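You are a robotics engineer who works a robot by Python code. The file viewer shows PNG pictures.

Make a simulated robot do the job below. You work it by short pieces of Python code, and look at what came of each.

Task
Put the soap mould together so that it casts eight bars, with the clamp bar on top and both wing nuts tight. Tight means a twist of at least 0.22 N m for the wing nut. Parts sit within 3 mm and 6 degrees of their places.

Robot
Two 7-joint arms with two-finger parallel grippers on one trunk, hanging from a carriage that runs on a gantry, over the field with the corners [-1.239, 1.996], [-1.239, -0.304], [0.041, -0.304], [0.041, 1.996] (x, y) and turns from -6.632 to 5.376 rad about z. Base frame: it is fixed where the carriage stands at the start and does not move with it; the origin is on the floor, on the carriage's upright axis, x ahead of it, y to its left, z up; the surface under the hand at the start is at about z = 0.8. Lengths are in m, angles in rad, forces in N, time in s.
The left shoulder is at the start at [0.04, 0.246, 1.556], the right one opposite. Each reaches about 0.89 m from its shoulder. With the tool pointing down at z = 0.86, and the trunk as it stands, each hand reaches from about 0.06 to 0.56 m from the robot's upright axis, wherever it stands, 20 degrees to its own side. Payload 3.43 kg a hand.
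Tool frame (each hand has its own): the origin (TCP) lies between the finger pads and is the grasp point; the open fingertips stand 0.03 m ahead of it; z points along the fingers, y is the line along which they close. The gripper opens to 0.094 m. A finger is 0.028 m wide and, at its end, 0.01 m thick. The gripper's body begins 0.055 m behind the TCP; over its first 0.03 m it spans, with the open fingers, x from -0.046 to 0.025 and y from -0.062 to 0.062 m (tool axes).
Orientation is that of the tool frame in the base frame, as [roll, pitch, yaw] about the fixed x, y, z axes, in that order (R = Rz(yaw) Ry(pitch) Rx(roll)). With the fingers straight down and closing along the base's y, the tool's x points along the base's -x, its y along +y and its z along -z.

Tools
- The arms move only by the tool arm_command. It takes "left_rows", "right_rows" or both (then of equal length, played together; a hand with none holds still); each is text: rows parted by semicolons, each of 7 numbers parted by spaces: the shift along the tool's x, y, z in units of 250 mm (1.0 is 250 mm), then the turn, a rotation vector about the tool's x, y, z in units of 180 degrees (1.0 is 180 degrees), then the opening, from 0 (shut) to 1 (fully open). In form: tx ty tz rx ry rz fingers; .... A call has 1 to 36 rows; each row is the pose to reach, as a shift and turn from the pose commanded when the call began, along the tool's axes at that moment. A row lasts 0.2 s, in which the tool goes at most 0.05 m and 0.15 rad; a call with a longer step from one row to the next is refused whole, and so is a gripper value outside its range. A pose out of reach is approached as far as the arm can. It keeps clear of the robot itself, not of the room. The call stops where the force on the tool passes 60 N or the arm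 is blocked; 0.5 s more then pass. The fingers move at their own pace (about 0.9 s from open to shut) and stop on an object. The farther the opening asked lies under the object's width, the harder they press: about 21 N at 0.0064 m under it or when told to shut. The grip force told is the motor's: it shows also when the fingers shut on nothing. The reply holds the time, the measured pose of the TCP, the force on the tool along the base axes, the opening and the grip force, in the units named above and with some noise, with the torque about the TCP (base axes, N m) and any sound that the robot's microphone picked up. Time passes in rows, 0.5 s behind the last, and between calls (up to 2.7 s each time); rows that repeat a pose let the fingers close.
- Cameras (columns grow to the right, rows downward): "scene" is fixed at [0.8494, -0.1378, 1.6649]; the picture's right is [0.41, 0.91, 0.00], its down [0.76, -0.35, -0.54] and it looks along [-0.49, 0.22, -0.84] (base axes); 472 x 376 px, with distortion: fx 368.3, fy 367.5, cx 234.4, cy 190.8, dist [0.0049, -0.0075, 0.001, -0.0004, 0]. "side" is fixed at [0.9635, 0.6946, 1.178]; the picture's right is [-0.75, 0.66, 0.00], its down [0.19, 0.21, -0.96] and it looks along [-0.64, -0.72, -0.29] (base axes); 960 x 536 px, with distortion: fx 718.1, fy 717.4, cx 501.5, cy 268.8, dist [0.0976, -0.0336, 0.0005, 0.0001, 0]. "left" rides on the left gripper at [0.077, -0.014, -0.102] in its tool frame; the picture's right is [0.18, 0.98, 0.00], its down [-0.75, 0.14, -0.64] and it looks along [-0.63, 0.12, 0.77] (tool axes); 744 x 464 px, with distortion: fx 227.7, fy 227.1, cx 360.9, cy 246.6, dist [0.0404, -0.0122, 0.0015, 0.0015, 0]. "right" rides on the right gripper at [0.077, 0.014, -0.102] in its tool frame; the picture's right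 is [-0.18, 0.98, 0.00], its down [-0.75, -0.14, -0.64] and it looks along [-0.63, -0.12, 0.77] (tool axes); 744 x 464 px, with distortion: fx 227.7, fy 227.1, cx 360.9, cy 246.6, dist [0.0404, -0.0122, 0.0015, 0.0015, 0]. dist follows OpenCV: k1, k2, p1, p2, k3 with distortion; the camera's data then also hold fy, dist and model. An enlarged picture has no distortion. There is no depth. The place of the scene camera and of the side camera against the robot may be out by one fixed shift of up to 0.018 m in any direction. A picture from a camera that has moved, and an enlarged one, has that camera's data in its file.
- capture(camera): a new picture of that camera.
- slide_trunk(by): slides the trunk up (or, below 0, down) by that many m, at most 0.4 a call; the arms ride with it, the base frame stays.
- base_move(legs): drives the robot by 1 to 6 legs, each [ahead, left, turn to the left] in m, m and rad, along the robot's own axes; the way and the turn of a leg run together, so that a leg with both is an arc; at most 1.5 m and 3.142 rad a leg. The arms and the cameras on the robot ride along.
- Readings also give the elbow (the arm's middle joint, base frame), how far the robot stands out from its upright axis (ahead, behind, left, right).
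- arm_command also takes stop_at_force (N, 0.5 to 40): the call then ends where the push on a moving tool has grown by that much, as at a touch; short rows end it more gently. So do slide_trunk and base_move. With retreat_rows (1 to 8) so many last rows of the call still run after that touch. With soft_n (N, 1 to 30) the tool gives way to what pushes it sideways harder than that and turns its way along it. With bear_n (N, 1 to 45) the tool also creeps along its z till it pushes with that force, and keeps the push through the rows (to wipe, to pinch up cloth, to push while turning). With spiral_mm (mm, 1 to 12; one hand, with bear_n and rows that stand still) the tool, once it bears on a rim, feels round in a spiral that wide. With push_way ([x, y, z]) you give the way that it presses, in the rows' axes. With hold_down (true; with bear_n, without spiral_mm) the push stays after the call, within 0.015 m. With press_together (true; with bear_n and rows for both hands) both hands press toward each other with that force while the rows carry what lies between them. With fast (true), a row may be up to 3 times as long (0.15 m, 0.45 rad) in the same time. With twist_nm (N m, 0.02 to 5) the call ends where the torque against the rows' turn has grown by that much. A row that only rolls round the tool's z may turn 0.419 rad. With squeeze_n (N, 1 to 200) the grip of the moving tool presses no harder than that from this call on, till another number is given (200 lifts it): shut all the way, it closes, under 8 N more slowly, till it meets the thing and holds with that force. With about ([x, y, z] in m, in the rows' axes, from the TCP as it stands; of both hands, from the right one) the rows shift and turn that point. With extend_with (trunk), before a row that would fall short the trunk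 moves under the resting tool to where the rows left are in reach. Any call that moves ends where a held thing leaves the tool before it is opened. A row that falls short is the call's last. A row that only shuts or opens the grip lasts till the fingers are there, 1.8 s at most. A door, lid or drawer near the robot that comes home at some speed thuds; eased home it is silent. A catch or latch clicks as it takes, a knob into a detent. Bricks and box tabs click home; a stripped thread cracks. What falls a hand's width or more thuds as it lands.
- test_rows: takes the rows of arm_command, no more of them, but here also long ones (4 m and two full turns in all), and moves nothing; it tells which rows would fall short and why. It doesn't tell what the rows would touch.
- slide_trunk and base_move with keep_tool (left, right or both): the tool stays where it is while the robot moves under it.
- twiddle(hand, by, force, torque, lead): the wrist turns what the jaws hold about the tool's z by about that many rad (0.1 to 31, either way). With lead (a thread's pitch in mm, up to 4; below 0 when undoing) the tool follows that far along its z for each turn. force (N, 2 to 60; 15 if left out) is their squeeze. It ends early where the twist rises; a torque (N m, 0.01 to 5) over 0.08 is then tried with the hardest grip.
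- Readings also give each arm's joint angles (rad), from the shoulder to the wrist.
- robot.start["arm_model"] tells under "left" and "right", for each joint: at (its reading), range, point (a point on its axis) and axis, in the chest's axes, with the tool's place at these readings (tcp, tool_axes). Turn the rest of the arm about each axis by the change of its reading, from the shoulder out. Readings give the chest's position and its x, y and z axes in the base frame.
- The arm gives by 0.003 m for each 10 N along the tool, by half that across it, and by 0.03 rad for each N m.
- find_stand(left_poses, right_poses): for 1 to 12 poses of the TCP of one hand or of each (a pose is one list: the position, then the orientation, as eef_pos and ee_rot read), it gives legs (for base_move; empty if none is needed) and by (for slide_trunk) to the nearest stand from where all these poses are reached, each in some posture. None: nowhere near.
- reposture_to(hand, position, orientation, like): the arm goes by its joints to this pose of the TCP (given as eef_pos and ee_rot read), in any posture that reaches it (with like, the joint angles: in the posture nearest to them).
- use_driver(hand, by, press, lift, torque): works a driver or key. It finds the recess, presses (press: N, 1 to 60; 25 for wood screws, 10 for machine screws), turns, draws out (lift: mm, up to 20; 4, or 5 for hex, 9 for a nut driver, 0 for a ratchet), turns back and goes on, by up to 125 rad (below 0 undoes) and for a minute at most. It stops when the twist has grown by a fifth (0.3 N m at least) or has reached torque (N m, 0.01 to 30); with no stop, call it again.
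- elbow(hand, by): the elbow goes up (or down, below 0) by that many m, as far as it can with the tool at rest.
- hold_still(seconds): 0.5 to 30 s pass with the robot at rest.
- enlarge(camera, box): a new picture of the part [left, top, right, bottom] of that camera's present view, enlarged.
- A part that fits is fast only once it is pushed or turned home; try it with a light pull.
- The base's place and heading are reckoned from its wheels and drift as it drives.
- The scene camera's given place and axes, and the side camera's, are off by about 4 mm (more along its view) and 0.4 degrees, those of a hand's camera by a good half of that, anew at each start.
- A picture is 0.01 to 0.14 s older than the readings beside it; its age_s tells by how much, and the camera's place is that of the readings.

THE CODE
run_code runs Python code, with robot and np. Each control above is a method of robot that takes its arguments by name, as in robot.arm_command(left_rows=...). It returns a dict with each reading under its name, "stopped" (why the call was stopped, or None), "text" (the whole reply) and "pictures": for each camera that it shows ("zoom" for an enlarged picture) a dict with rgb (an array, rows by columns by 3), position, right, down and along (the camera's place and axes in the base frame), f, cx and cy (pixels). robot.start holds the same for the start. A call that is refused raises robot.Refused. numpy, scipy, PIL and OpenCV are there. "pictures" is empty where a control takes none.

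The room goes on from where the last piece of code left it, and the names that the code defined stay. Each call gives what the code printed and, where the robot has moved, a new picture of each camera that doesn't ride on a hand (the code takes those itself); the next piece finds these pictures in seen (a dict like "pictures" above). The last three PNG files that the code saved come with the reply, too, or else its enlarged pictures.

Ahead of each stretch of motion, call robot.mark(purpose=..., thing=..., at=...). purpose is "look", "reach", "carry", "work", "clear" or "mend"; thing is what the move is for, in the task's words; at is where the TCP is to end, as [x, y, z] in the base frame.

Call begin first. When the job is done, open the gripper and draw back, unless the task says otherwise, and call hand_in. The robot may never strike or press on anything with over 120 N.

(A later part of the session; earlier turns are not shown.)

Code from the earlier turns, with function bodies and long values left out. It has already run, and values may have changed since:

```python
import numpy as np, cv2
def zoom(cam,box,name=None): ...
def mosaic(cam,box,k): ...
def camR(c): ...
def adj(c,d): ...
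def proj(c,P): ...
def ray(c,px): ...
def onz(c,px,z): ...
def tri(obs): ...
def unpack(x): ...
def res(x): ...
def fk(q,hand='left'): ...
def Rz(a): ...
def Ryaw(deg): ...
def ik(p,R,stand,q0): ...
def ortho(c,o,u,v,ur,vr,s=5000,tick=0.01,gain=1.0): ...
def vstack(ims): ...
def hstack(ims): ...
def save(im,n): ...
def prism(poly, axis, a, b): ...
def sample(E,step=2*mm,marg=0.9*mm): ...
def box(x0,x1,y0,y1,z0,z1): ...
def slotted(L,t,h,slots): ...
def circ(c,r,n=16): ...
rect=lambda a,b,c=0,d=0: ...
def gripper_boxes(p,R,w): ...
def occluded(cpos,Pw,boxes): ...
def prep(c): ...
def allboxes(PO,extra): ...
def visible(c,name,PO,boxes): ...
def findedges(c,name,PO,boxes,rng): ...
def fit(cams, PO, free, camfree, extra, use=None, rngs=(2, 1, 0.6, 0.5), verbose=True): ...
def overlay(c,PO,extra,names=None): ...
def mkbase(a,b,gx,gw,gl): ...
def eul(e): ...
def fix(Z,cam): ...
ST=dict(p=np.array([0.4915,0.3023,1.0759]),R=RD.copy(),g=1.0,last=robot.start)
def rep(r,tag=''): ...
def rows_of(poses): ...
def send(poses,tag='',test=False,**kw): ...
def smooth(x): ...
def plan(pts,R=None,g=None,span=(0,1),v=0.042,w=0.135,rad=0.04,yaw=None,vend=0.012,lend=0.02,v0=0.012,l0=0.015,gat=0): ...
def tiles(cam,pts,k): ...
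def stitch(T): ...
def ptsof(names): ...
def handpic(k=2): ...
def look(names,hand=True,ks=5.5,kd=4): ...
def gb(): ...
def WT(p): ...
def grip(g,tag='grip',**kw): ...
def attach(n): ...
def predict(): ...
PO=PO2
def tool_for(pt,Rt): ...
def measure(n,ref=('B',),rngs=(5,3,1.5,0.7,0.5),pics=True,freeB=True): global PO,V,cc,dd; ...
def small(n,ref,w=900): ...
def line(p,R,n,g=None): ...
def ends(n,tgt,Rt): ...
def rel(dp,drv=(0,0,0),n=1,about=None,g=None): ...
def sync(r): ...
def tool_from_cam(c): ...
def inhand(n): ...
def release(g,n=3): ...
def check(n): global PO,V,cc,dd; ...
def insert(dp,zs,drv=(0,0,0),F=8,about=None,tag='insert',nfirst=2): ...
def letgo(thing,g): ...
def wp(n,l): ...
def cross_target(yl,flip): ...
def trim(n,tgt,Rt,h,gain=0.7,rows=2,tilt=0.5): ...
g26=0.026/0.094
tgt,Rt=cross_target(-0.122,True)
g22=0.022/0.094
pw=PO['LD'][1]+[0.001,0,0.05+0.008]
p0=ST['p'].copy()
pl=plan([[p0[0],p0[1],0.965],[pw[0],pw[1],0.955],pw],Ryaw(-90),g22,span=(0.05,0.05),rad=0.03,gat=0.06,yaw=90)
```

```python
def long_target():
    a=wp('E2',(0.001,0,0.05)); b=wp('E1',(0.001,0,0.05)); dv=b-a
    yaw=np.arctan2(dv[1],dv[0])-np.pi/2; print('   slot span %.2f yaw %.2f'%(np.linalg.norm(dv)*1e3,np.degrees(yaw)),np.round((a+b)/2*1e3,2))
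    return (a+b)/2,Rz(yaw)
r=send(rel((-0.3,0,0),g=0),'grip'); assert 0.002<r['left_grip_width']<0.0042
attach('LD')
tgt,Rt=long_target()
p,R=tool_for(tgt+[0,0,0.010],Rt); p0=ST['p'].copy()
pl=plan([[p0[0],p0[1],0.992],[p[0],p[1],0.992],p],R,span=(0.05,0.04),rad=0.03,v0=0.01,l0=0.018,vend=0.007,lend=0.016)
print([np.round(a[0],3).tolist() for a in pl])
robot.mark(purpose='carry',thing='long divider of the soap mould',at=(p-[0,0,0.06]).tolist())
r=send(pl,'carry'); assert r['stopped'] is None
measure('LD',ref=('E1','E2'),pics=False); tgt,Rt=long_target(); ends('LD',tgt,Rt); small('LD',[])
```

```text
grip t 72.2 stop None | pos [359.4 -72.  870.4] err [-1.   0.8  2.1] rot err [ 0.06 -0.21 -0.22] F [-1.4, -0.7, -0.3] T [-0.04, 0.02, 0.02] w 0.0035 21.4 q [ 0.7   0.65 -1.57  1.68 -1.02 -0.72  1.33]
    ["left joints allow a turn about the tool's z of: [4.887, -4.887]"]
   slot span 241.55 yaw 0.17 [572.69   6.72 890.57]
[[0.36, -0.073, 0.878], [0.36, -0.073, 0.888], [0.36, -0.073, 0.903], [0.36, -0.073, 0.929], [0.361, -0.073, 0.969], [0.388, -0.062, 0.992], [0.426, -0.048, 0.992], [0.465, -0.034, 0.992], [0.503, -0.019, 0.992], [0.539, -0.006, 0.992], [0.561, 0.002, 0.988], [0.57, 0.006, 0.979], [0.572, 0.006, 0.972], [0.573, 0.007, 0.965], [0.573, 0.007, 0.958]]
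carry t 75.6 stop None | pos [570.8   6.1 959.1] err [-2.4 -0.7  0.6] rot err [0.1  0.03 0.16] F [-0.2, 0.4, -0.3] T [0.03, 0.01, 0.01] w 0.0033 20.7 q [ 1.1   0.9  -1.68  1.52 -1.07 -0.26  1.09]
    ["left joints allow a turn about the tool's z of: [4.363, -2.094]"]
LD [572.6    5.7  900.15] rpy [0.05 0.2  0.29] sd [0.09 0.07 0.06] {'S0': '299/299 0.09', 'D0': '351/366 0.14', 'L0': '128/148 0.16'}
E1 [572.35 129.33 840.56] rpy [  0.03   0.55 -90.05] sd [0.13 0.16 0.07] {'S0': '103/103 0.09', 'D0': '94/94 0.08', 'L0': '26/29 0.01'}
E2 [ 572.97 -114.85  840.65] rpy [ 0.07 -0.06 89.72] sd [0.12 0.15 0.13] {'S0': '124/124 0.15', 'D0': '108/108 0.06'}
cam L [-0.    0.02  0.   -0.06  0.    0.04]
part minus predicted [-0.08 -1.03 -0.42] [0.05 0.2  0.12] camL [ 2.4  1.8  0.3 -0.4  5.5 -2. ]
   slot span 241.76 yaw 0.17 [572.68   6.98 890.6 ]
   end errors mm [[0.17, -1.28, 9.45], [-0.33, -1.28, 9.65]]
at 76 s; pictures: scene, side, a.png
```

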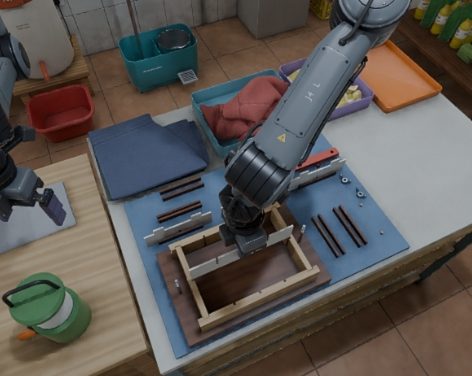

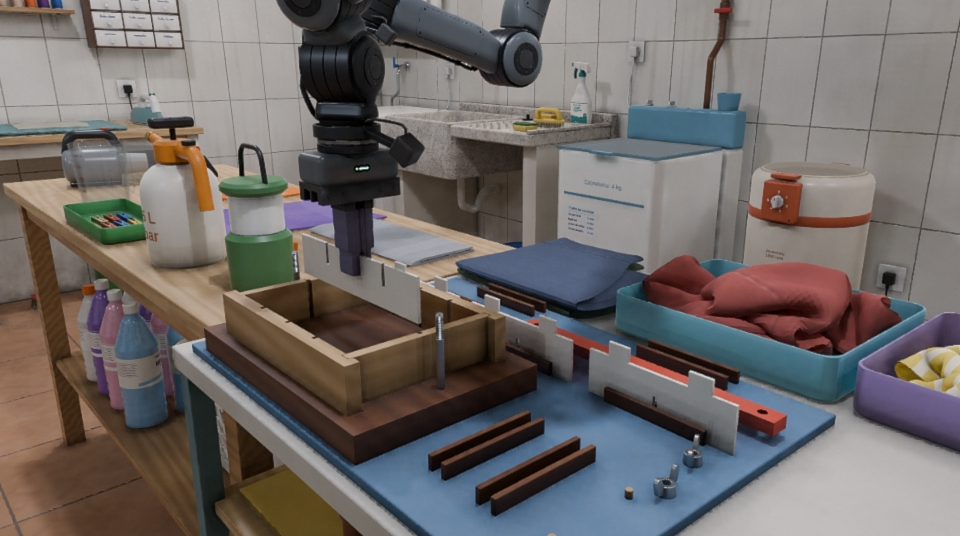

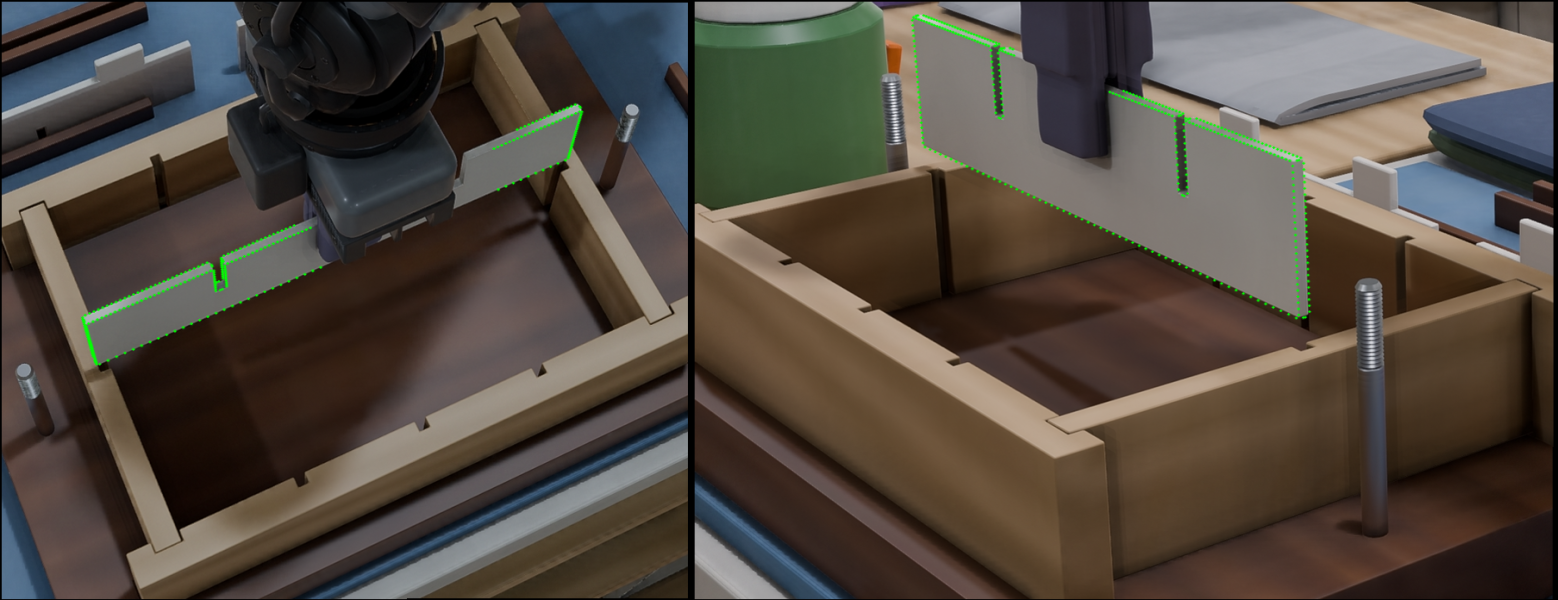

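```python
r=trim('LD',tgt,Rt,1.6,gain=0.7,tilt=0)
measure('LD',ref=('E1','E2'),pics=False,rngs=(3,2,1,0.6)); tgt,Rt=long_target(); ends('LD',tgt,Rt); small('LD',[])
```

```text
trim [ 0.06  0.9  -7.95] [-0.   -0.   -0.08]
trim t 76.5 stop None | pos [572.6   6.2 951.4] err [-0.7 -1.5  0.9] rot err [0.1  0.03 0.24] F [0.5, -0.5, -0.1] T [-0.01, 0.0, -0.02] w 0.0033 21.2 q [ 1.09  0.89 -1.68  1.49 -1.06 -0.26  1.07]
    ["left joints allow a turn about the tool's z of: [4.363, -2.094]"]
LD [574.03   6.71 892.86] rpy [0.03 0.17 0.3 ] sd [0.08 0.07 0.06] {'S0': '299/299 0.09', 'D0': '355/370 0.14', 'L0': '129/149 0.12'}
E1 [572.35 129.29 840.53] rpy [  0.05   0.5  -90.06] sd [0.13 0.15 0.07] {'S0': '99/100 0.11', 'D0': '94/94 0.07', 'L0': '24/26 0.02'}
E2 [ 572.98 -114.79  840.75] rpy [ 0.14 -0.06 89.76] sd [0.13 0.15 0.14] {'S0': '118/118 0.16', 'D0': '99/99 0.06'}
cam L [ 0.03  0.01 -0.01 -0.06  0.13 -0.04]
part minus predicted [1.37 0.11 0.66] [-0.02 -0.03  0.09] camL [ 3.4  1.3  0.5  1.3  5.7 -2.7]
   slot span 241.70 yaw 0.19 [572.7    7.01 890.64]
   end errors mm [[1.55, -0.3, 2.16], [1.1, -0.3, 2.29]]
at 76 s; pictures: scene, side, a.png
```

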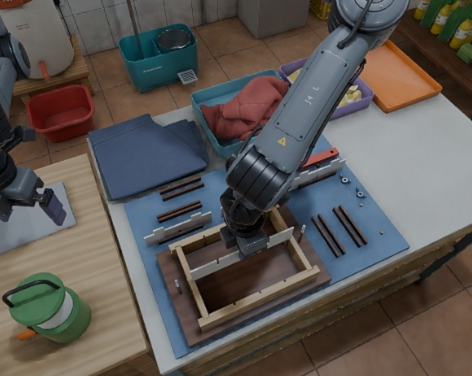

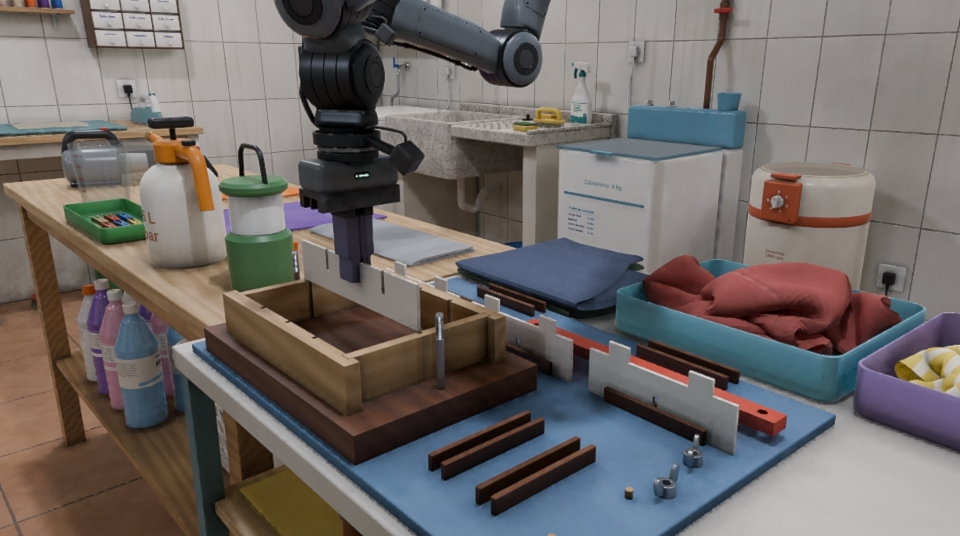

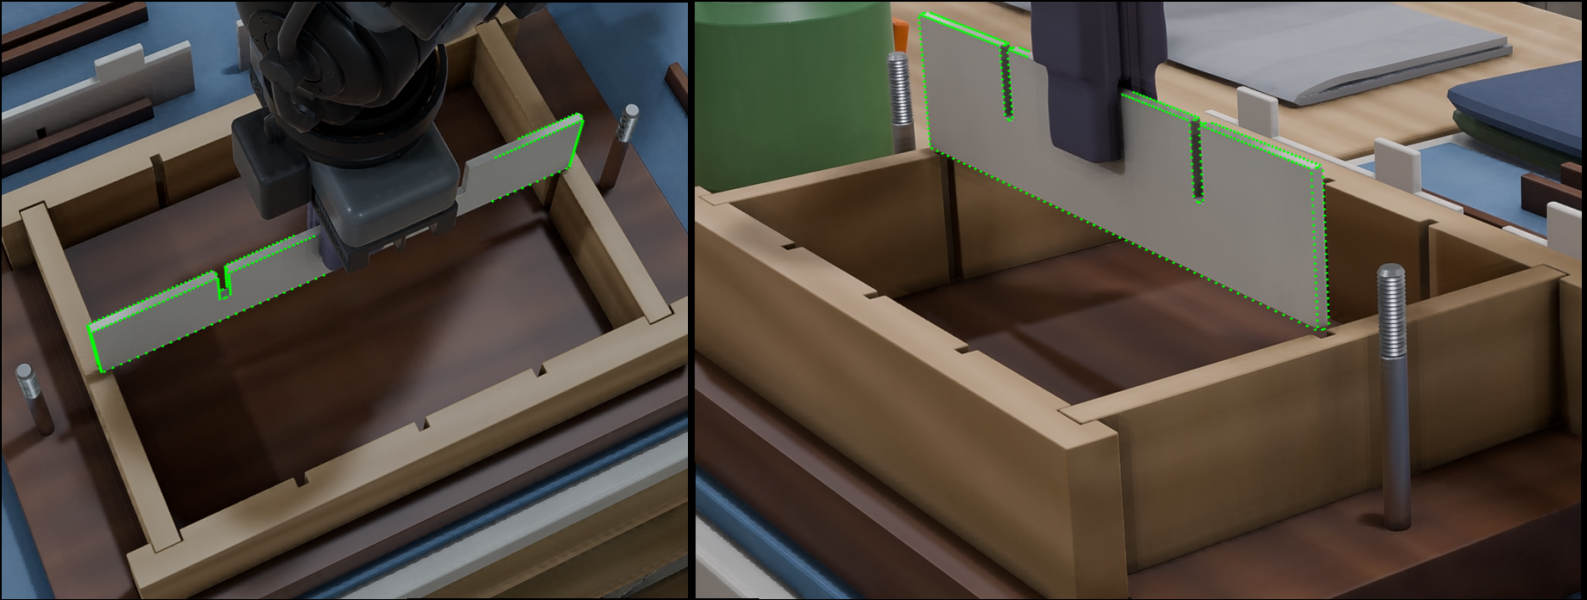

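```python
r=insert((-0.9,0.2,-1.0),(2.2,3.5,5),drv=(0,0,-0.08),about=PO['LD'][1],F=3,nfirst=1)
measure('LD',ref=('E1','E2'),pics=False,rngs=(4,2,1,0.6)); tgt,Rt=long_target(); ends('LD',tgt,Rt); small('LD',[])
```

```text
insert t 77.8 stop None | pos [572.    7.  946.1] err [-0.4 -0.9  0.6] rot err [0.1  0.03 0.21] F [-0.9, 1.4, -0.2] T [0.02, 0.03, -0.04] w 0.0033 20.9 q [ 1.08  0.88 -1.68  1.48 -1.04 -0.26  1.06]
    ["left joints allow a turn about the tool's z of: [4.363, -2.094]"]
LD [572.79   7.08 887.81] rpy [0.   0.21 0.09] sd [0.09 0.07 0.06] {'S0': '297/297 0.08', 'D0': '355/360 0.13', 'L0': '128/148 0.12'}
E1 [572.41 129.28 840.52] rpy [  0.07   0.44 -90.08] sd [0.14 0.16 0.07] {'S0': '100/100 0.11', 'D0': '90/90 0.08', 'L0': '23/23 0.03'}
E2 [ 572.99 -114.79  840.75] rpy [ 0.16 -0.07 89.76] sd [0.12 0.15 0.14] {'S0': '120/120 0.15', 'D0': '97/97 0.07'}
cam L [ 0.01  0.01  0.   -0.01  0.04 -0.  ]
part minus predicted [-0.34  0.17 -0.05] [-0.03  0.04 -0.13] camL [ 2.1  2.7 -0.6  1.2  5.3 -2.3]
   slot span 241.73 yaw 0.19 [572.74   7.02 890.63]
   end errors mm [[-0.14, 0.05, -2.83], [0.25, 0.05, -2.82]]
at 78 s; pictures: scene, side, a.png
```

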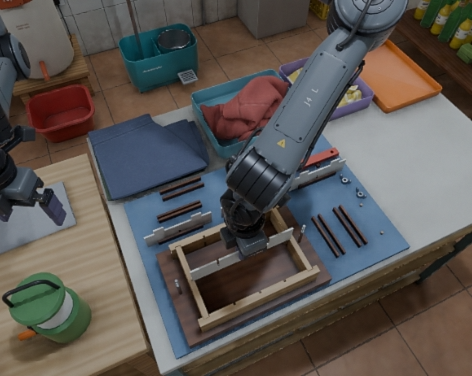

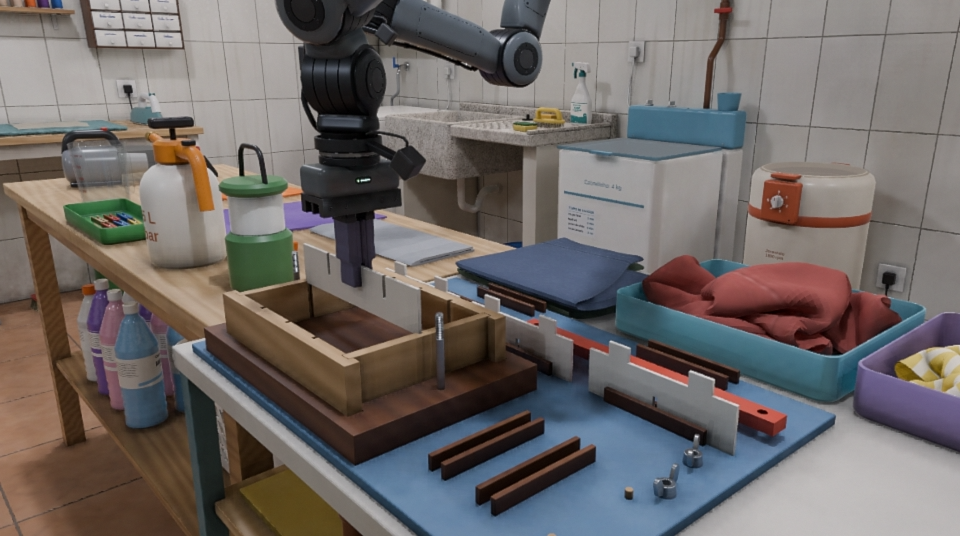

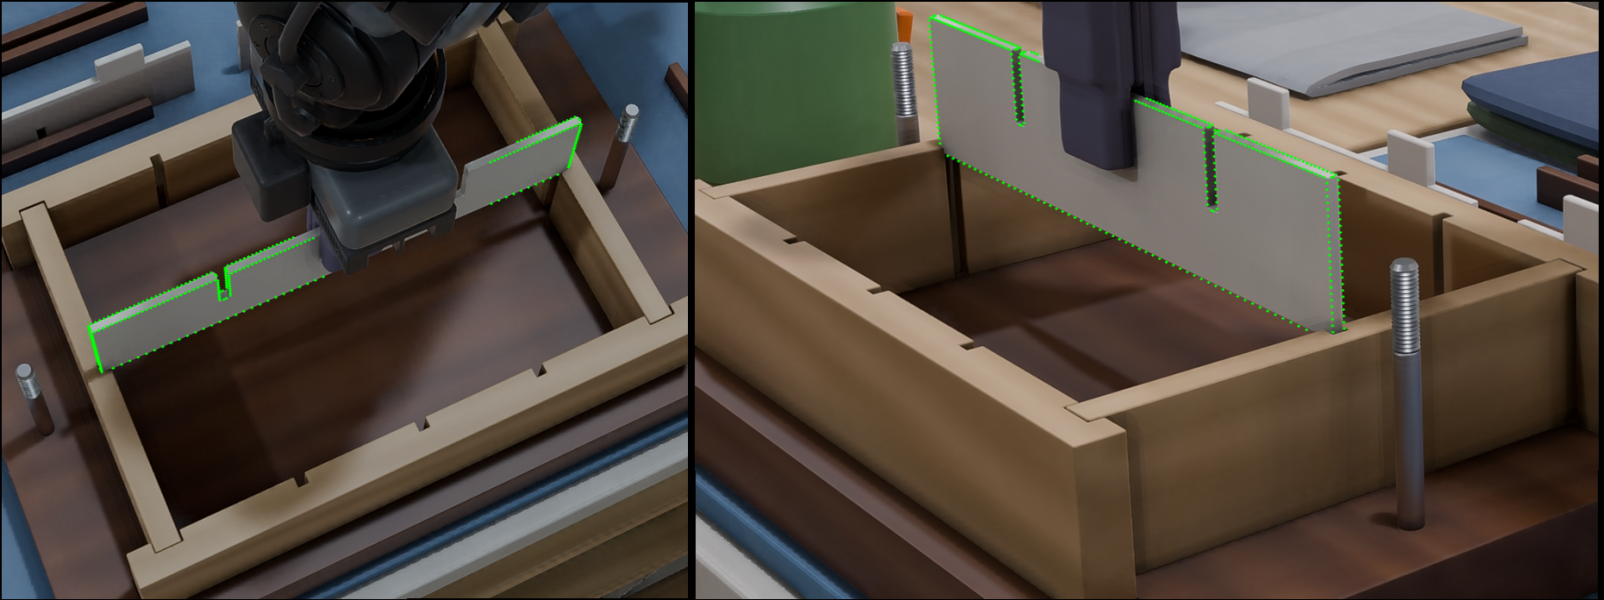

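```python
r=insert((-0.5,0.2,-15),(20,25,30,35,40,44,46.5,48,49.5),F=8,nfirst=3)
measure('LD',ref=('E1','E2','W1','W2'),pics=False,rngs=(4,2,1,0.6)); tgt,Rt=long_target(); ends('LD',tgt,Rt); small('LD',[])
for yl in(-0.059,0,0.059): cross_target(yl,False); print(np.round(wp('LD',(0,yl,0.05))*1e3,2))
```

```text
insert t 80.5 stop None | pos [572.1   7.5 899.2] err [ 0.2 -0.6  3.2] rot err [-0.01  0.03  0.21] F [0.0, -0.5, 5.4] T [0.2, -0.02, -0.05] w 0.0033 20.9 q [ 1.    0.81 -1.7   1.35 -0.95 -0.26  0.99]
    ["left joints allow a turn about the tool's z of: [4.363, -2.269]"]
LD [572.59   7.07 840.46] rpy [0.01 0.32 0.16] sd [0.29 0.1  0.07] {'S0': '171/171 0.03', 'D0': '235/235 0.05', 'L0': '97/114 0.07'}
E1 [572.87 129.31 840.54] rpy [  0.03   0.43 -90.11] sd [0.17 0.16 0.08] {'S0': '101/101 0.17', 'D0': '93/93 0.12', 'L0': '8/8 0.02'}
E2 [ 573.09 -114.82  840.57] rpy [ 0.07 -0.04 89.77] sd [0.15 0.15 0.12] {'S0': '127/127 0.18', 'D0': '92/97 0.13'}
W1 [482.12   7.67 832.43] rpy [ 0.03  0.08 -0.04] sd [0.12 0.08 0.08] {'S0': '208/208 0.11', 'D0': '398/402 0.07', 'L0': '201/201 0.08'}
W2 [662.42   7.13 832.52] rpy [ -0.01   0.09 179.97] sd [0.12 0.08 0.05] {'S0': '307/333 0.15', 'D0': '319/319 0.05', 'L0': '264/264 0.05'}
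cam L [ 0.02  0.04 -0.02 -0.1   0.06 -0.08]
part minus predicted [ 0.3  -0.21  2.15] [0.01 0.11 0.07] camL [ 1.8  1.6 -0.1  0.6  6.  -0.1]
   slot span 241.79 yaw 0.07 [573.     7.04 890.55]
   end errors mm [[-0.23, 0.03, -50.11], [-0.58, 0.03, -50.08]]
   slot span 174.14 yaw -0.17 [572.23 -51.62 890.45]
[573.03 -51.94 890.45]
   slot span 174.13 yaw -0.17 [572.26   7.38 890.47]
[572.87   7.06 890.46]
   slot span 174.13 yaw -0.17 [572.29  66.38 890.49]
[572.71  66.06 890.47]
at 81 s; pictures: scene, side, a.png
```

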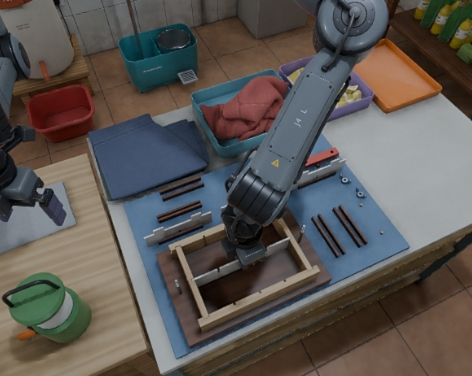

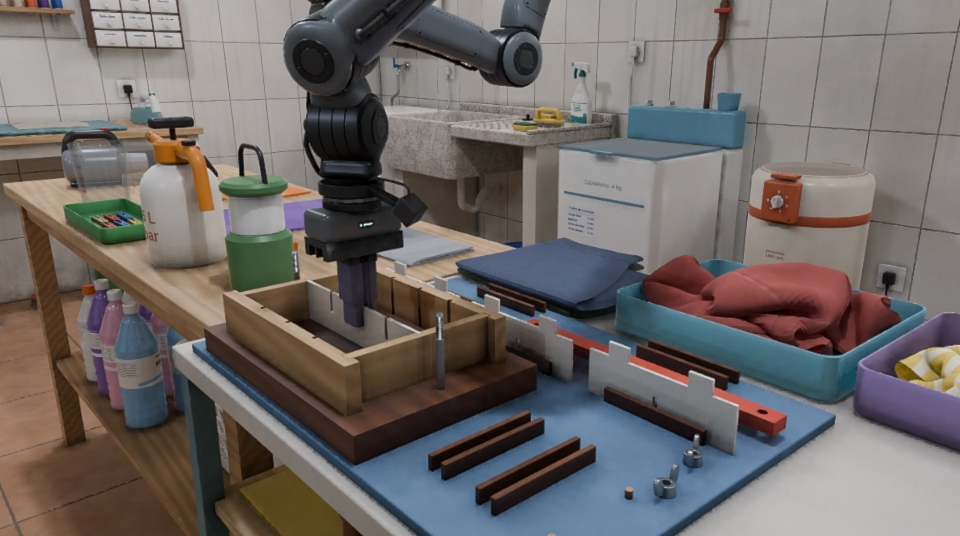

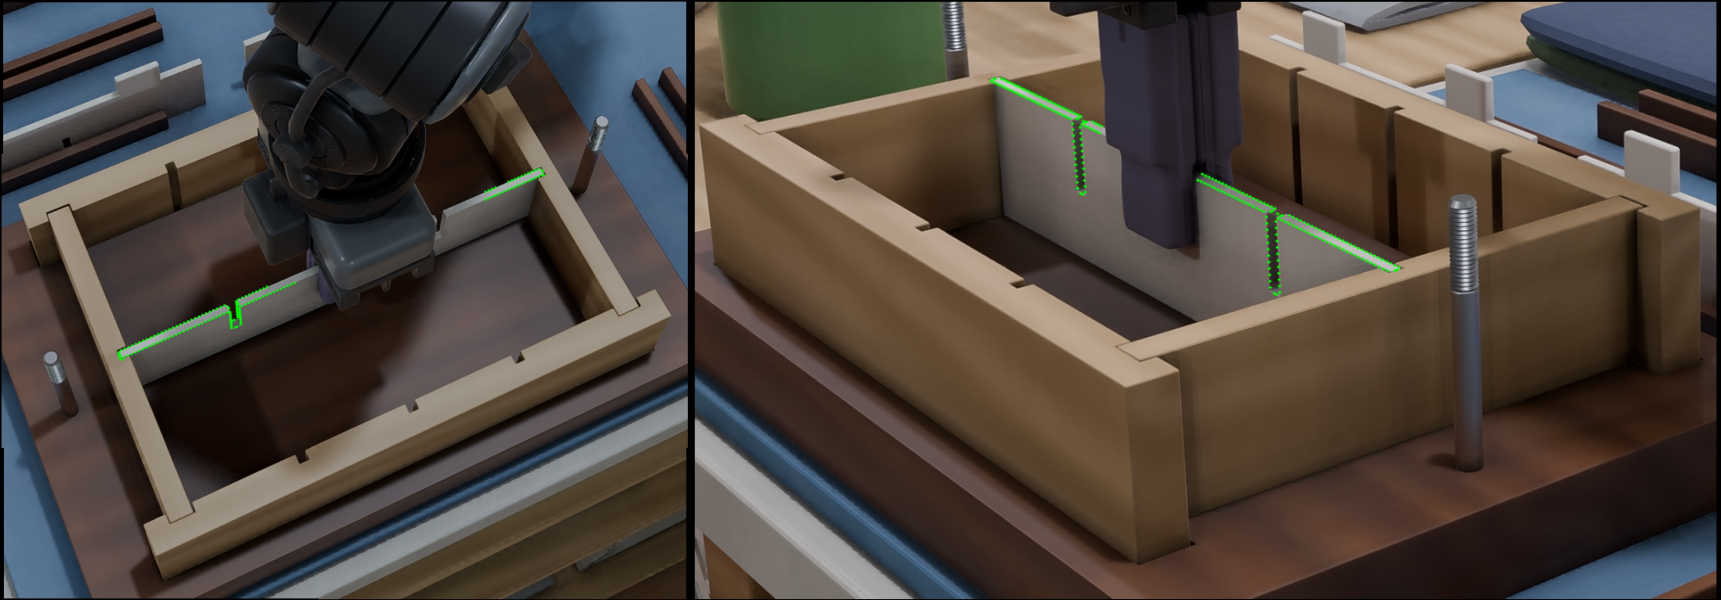

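```python
def reach_cross(n,thing,yaw):
    global r
    pw=PO[n][1]+[0.0005,0.0477-0.0015,0.066+0.008]; p0=ST['p'].copy()
    zt=max(0.962,p0[2]+0.05)
    pl=plan([[p0[0],p0[1],zt],[pw[0],pw[1],zt],pw],Ryaw(-90),g22,span=(0.04,0.04),rad=0.028,yaw=yaw)
    robot.mark(purpose='reach',thing=thing,at=pw.tolist())
    r=send(pl,'reach '+n); return check(n)
letgo('long divider of the soap mould',g22)
pt,Rtool=reach_cross('C1','cross divider of the soap mould',None)
```

```text
open t 81.7 stop None | pos [571.9   7.4 899.2] err [ 0.  -0.7  3.2] rot err [-0.01  0.03  0.32] F [-0.7, -0.4, -0.3] T [0.0, -0.01, -0.01] w 0.0225 0.1 q [ 1.    0.81 -1.7   1.35 -0.95 -0.26  1.  ]
    ["left joints allow a turn about the tool's z of: [4.363, -2.269]"]
reach C1 t 84.4 stop None | pos [417.2 -47.2 886.6] err [-1.  -0.5  2.3] rot err [ 0.06 -0.15  0.36] F [-0.8, -0.6, -0.3] T [0.06, 0.0, 0.01] w 0.0225 0.1 q [ 0.88  0.74 -1.72  1.68 -0.96 -0.56  1.32]
    ["left joints allow a turn about the tool's z of: [4.712, -1.92]"]
C1 [417.55 -92.78 810.29] rpy [ 0.11  0.24 -0.02] sd [0.2  0.13 0.1 ] {'S0': '132/132 0.08', 'D0': '144/146 0.16', 'L0': '142/144 0.22'}
cam L [ 2.48  2.17 -0.4   0.75  3.72 -1.86]
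   tool by camera [418.2 -44.3 885.8] minus cmd [0.  2.3 1.4] [-0.01  0.12  0.18] | part top in tool [-48.56  -0.52  25.5 ] normal in tool [-0.0034  1.      0.002 ] up [-0.0022  0.002  -1.    ]
at 84 s; pictures: scene, side, a.png
```

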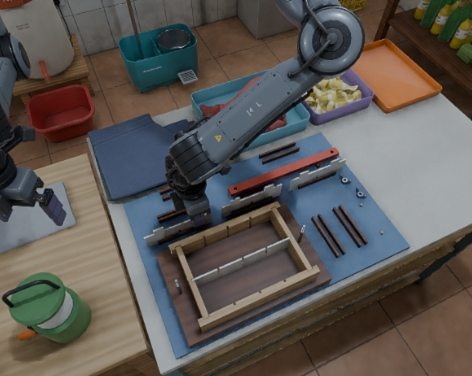

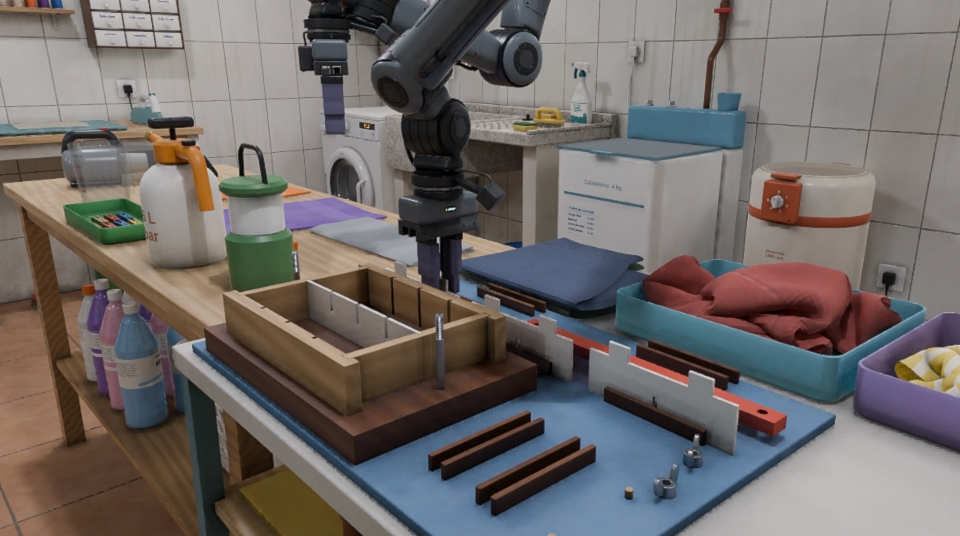

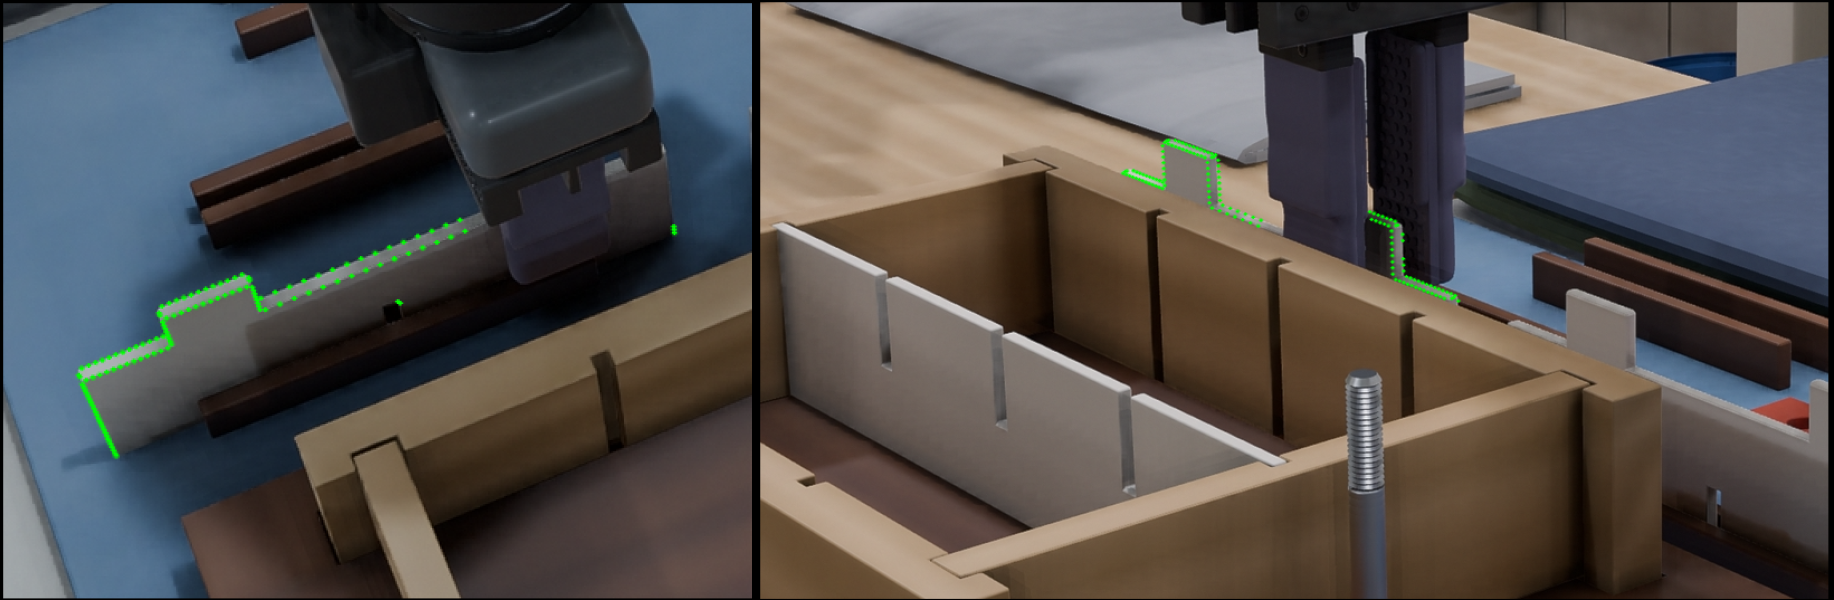

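```python
def ctarget(yl):
    t,R=cross_target(yl,True); l=wp('LD',(0,yl,0.03)); t=t.copy(); t[:2]=0.6*t[:2]+0.4*l[:2]; print('   LD at',np.round(l*1e3,2),'target',np.round(t*1e3,2)); return t,R
def carry_cross(n,yl,thing,dx):
    global r,tgt,Rt
    r=send(rel((dx,0,0),g=0),'grip'); assert 0.002<r['left_grip_width']<0.0042
    attach(n); tgt,Rt=ctarget(yl)
    p,R=tool_for(tgt+[0,0,0.010],Rt); p0=ST['p'].copy()
    pl=plan([[p0[0],p0[1],1.014],[p[0],p[1],1.014],p],R,span=(0.10,0.03),rad=0.025,v0=0.01,l0=0.018,vend=0.007,lend=0.016,yaw=90)
    t=robot.test_rows(left_rows=rows_of(pl))['text']; print(len(pl),t); assert 'every row is in reach' in t
    robot.mark(purpose='carry',thing=thing,at=(p-[0,0,0.06]).tolist())
    r=send(pl,'carry'); assert r['stopped'] is None
    cmeas(n,yl,(5,3,1.5,0.7,0.5))
def cmeas(n,yl,rngs=(4,2,1,0.6)):
    global tgt,Rt
    measure(n,ref=('W1','W2','LD'),pics=False,rngs=rngs); tgt,Rt=ctarget(yl); ends(n,tgt,Rt); small(n,[])
carry_cross('C1',-0.059,'cross divider of the soap mould',-0.2)
```

```text
grip t 85.4 stop None | pos [417.1 -47.2 886.6] err [-0.9 -0.5  2.3] rot err [ 0.11 -0.15 -0.22] F [-0.9, 0.0, -0.4] T [0.01, 0.0, 0.01] w 0.0034 21.1 q [ 0.89  0.73 -1.74  1.68 -0.95 -0.55  1.32]
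    ["left joints allow a turn about the tool's z of: [4.712, -5.236]"]
   slot span 174.14 yaw -0.17 [572.23 -51.62 890.45]
   LD at [572.92 -51.93 870.45] target [572.51 -51.75 890.45]
21 every row is in reach
carry t 89.9 stop None | pos [526.2 -51.5 975.7] err [-0.   0.   1.3] rot err [-0.09  0.23 -0.05] F [-0.2, 0.4, 0.4] T [0.02, 0.04, 0.0] w 0.0034 21.3 q [ 1.02  0.8  -1.52  1.61 -1.22 -0.39  2.81]
    ["left joints allow a turn about the tool's z of: [6.109, -0.175]"]
C1 [574.05 -51.12 900.54] rpy [ 0.04 -0.16 89.8 ] sd [0.08 0.08 0.07] {'S0': '220/221 0.13', 'D0': '280/283 0.19', 'L0': '82/84 0.08'}
W1 [482.24   7.66 832.38] rpy [ 0.03 -0.05 -0.03] sd [0.1  0.06 0.06] {'S0': '353/355 0.11', 'D0': '406/412 0.06', 'L0': '309/314 0.09'}
W2 [662.32   7.01 832.49] rpy [ -0.01   0.01 179.97] sd [0.15 0.09 0.07] {'S0': '298/325 0.16', 'D0': '320/320 0.05', 'L0': '77/81 0.12'}
LD [572.69   6.98 840.41] rpy [0.06 0.2  0.15] sd [0.21 0.08 0.06] {'S0': '330/333 0.05', 'D0': '284/285 0.06', 'L0': '243/244 0.04'}
cam L [-0.03 -0.1  -0.05  0.31 -0.06 -0.07]
part minus predicted [1.55 0.63 0.09] [ 0.16  0.04 -0.03] camL [-1.7  1.6 -0.4 -5.6 -1.7 -0.6]
   slot span 174.13 yaw -0.20 [572.23 -51.69 890.41]
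   LD at [572.95 -52.05 870.35] target [572.51 -51.83 890.41]
   end errors mm [[1.54, 0.72, 10.07], [1.54, 0.72, 10.18]]
at 90 s; pictures: scene, side, a.png
```

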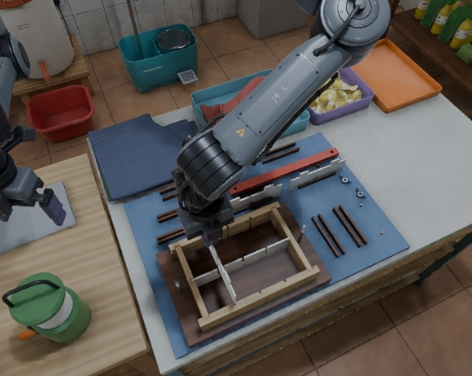

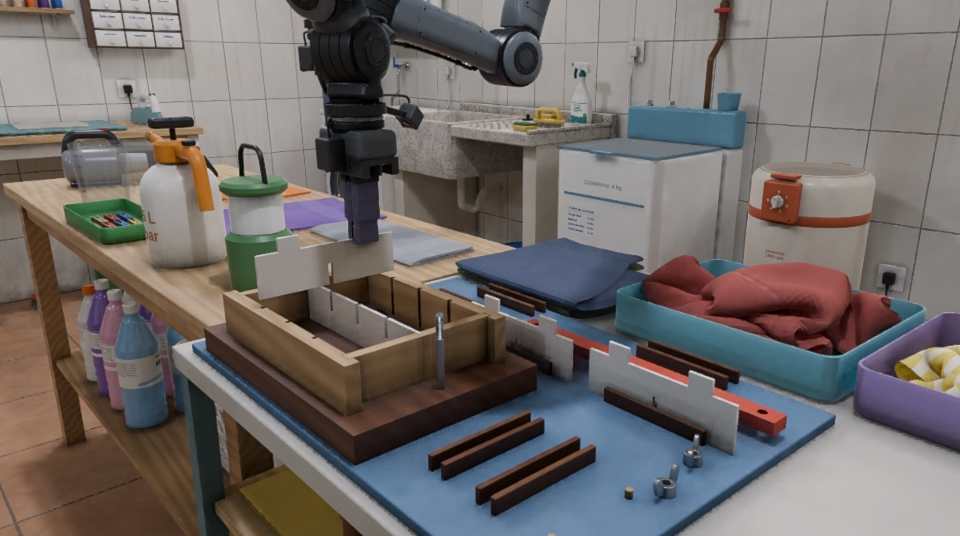

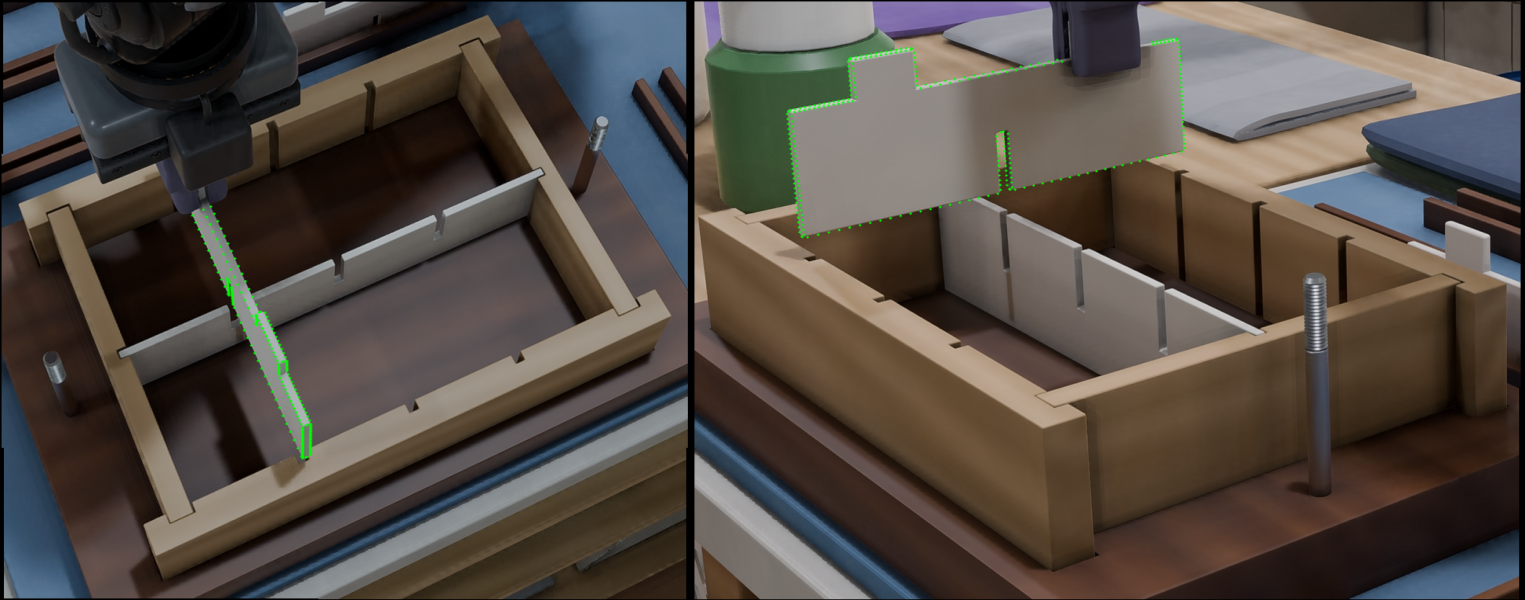

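```python
r=trim('C1',tgt,Rt,1.6,gain=0.65,tilt=0)
cmeas('C1',-0.059)
```

```text
trim [-1.   -0.47 -8.52] [-0. -0. -0.]
trim t 90.6 stop None | pos [524.7 -52.5 966.2] err [-0.5 -0.5  0.3] rot err [-0.2   0.11 -0.05] F [0.9, -0.8, -1.6] T [0.02, 0.0, -0.03] w 0.0034 21.3 q [ 1.01  0.79 -1.53  1.59 -1.2  -0.39  2.8 ]
    ["left joints allow a turn about the tool's z of: [6.109, -0.175]"]
C1 [572.55 -51.82 891.79] rpy [ 0.07 -0.15 89.78] sd [0.08 0.09 0.07] {'S0': '218/219 0.16', 'D0': '277/283 0.19', 'L0': '79/86 0.06'}
W1 [482.24   7.65 832.35] rpy [ 0.04 -0.06 -0.02] sd [0.1  0.06 0.07] {'S0': '308/309 0.13', 'D0': '390/393 0.07', 'L0': '312/312 0.10'}
W2 [662.32   7.01 832.48] rpy [ -0.02   0.   179.97] sd [0.15 0.1  0.07] {'S0': '297/324 0.17', 'D0': '313/313 0.06', 'L0': '57/59 0.13'}
LD [572.71   6.98 840.4 ] rpy [0.07 0.17 0.14] sd [0.21 0.08 0.06] {'S0': '327/329 0.06', 'D0': '261/262 0.06', 'L0': '242/243 0.04'}
cam L [-0.02 -0.04 -0.03  0.14 -0.1   0.01]
part minus predicted [-0.5  -0.24 -0.23] [-0.    0.03 -0.01] camL [-0.8  1.8 -0.9 -4.7 -1.4 -0.6]
   slot span 174.11 yaw -0.20 [572.23 -51.7  890.39]
   LD at [572.95 -52.05 870.32] target [572.52 -51.84 890.39]
   end errors mm [[0.04, 0.0, 1.3], [0.04, 0.04, 1.51]]
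at 91 s; pictures: scene, side, a.png
```

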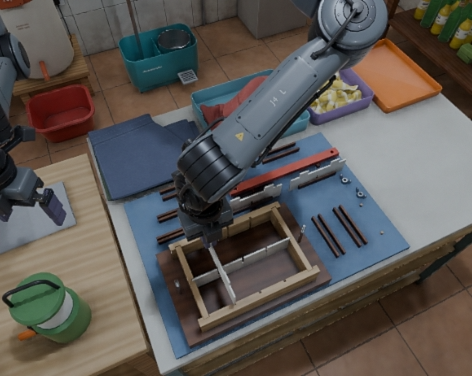

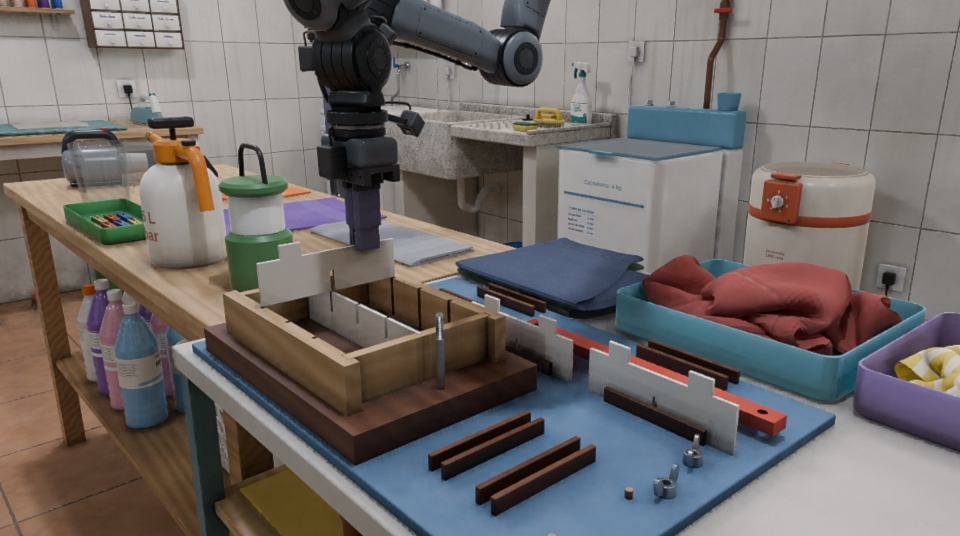

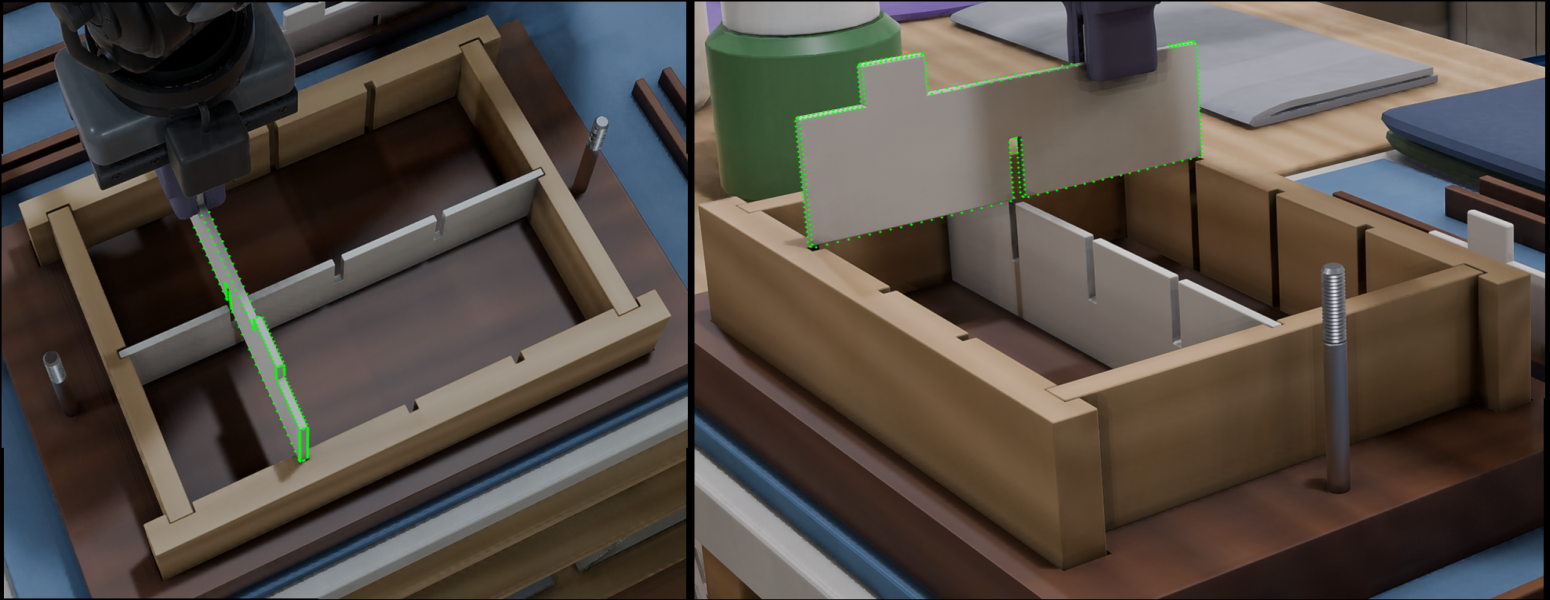

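```python
r=insert((0,0,-1.5),(3.5,7,12,17,21,24),F=3,nfirst=1)
cmeas('C1',-0.059)
```

```text
insert t 92.3 stop None | pos [524.3 -52.7 943.7] err [-0.9 -0.7  1.8] rot err [-0.2   0.11 -0.05] F [-1.1, -0.2, -0.6] T [0.02, 0.05, -0.01] w 0.0034 20.7 q [ 0.97  0.77 -1.54  1.53 -1.15 -0.4   2.75]
    ["left joints allow a turn about the tool's z of: [6.109, -0.349]"]
C1 [573.18 -51.31 868.96] rpy [-0.02 -0.16 89.76] sd [0.11 0.1  0.08] {'S0': '190/191 0.13', 'D0': '208/212 0.18', 'L0': '71/72 0.06'}
W1 [482.29   7.68 832.38] rpy [ 0.03 -0.12 -0.02] sd [0.1  0.06 0.07] {'S0': '270/272 0.14', 'D0': '362/366 0.08', 'L0': '299/301 0.08'}
W2 [662.34   7.01 832.54] rpy [ -0.01  -0.34 179.98] sd [0.16 0.11 0.07] {'S0': '293/320 0.16', 'D0': '311/311 0.05'}
LD [572.73   6.97 840.41] rpy [0.07 0.16 0.15] sd [0.22 0.08 0.06] {'S0': '327/328 0.06', 'D0': '251/251 0.07', 'L0': '249/249 0.04'}
cam L [-0.01  0.03  0.02 -0.09 -0.04 -0.02]
part minus predicted [0.63 0.51 1.17] [ 0.   -0.09 -0.02] camL [-0.6  1.9 -0.6 -4.  -3.2 -0.6]
   slot span 174.52 yaw -0.21 [572.4  -51.67 890.45]
   LD at [572.97 -52.07 870.34] target [572.63 -51.83 890.45]
   end errors mm [[0.55, 0.48, -21.46], [0.55, 0.56, -21.53]]
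at 92 s; pictures: scene, side, a.png
```

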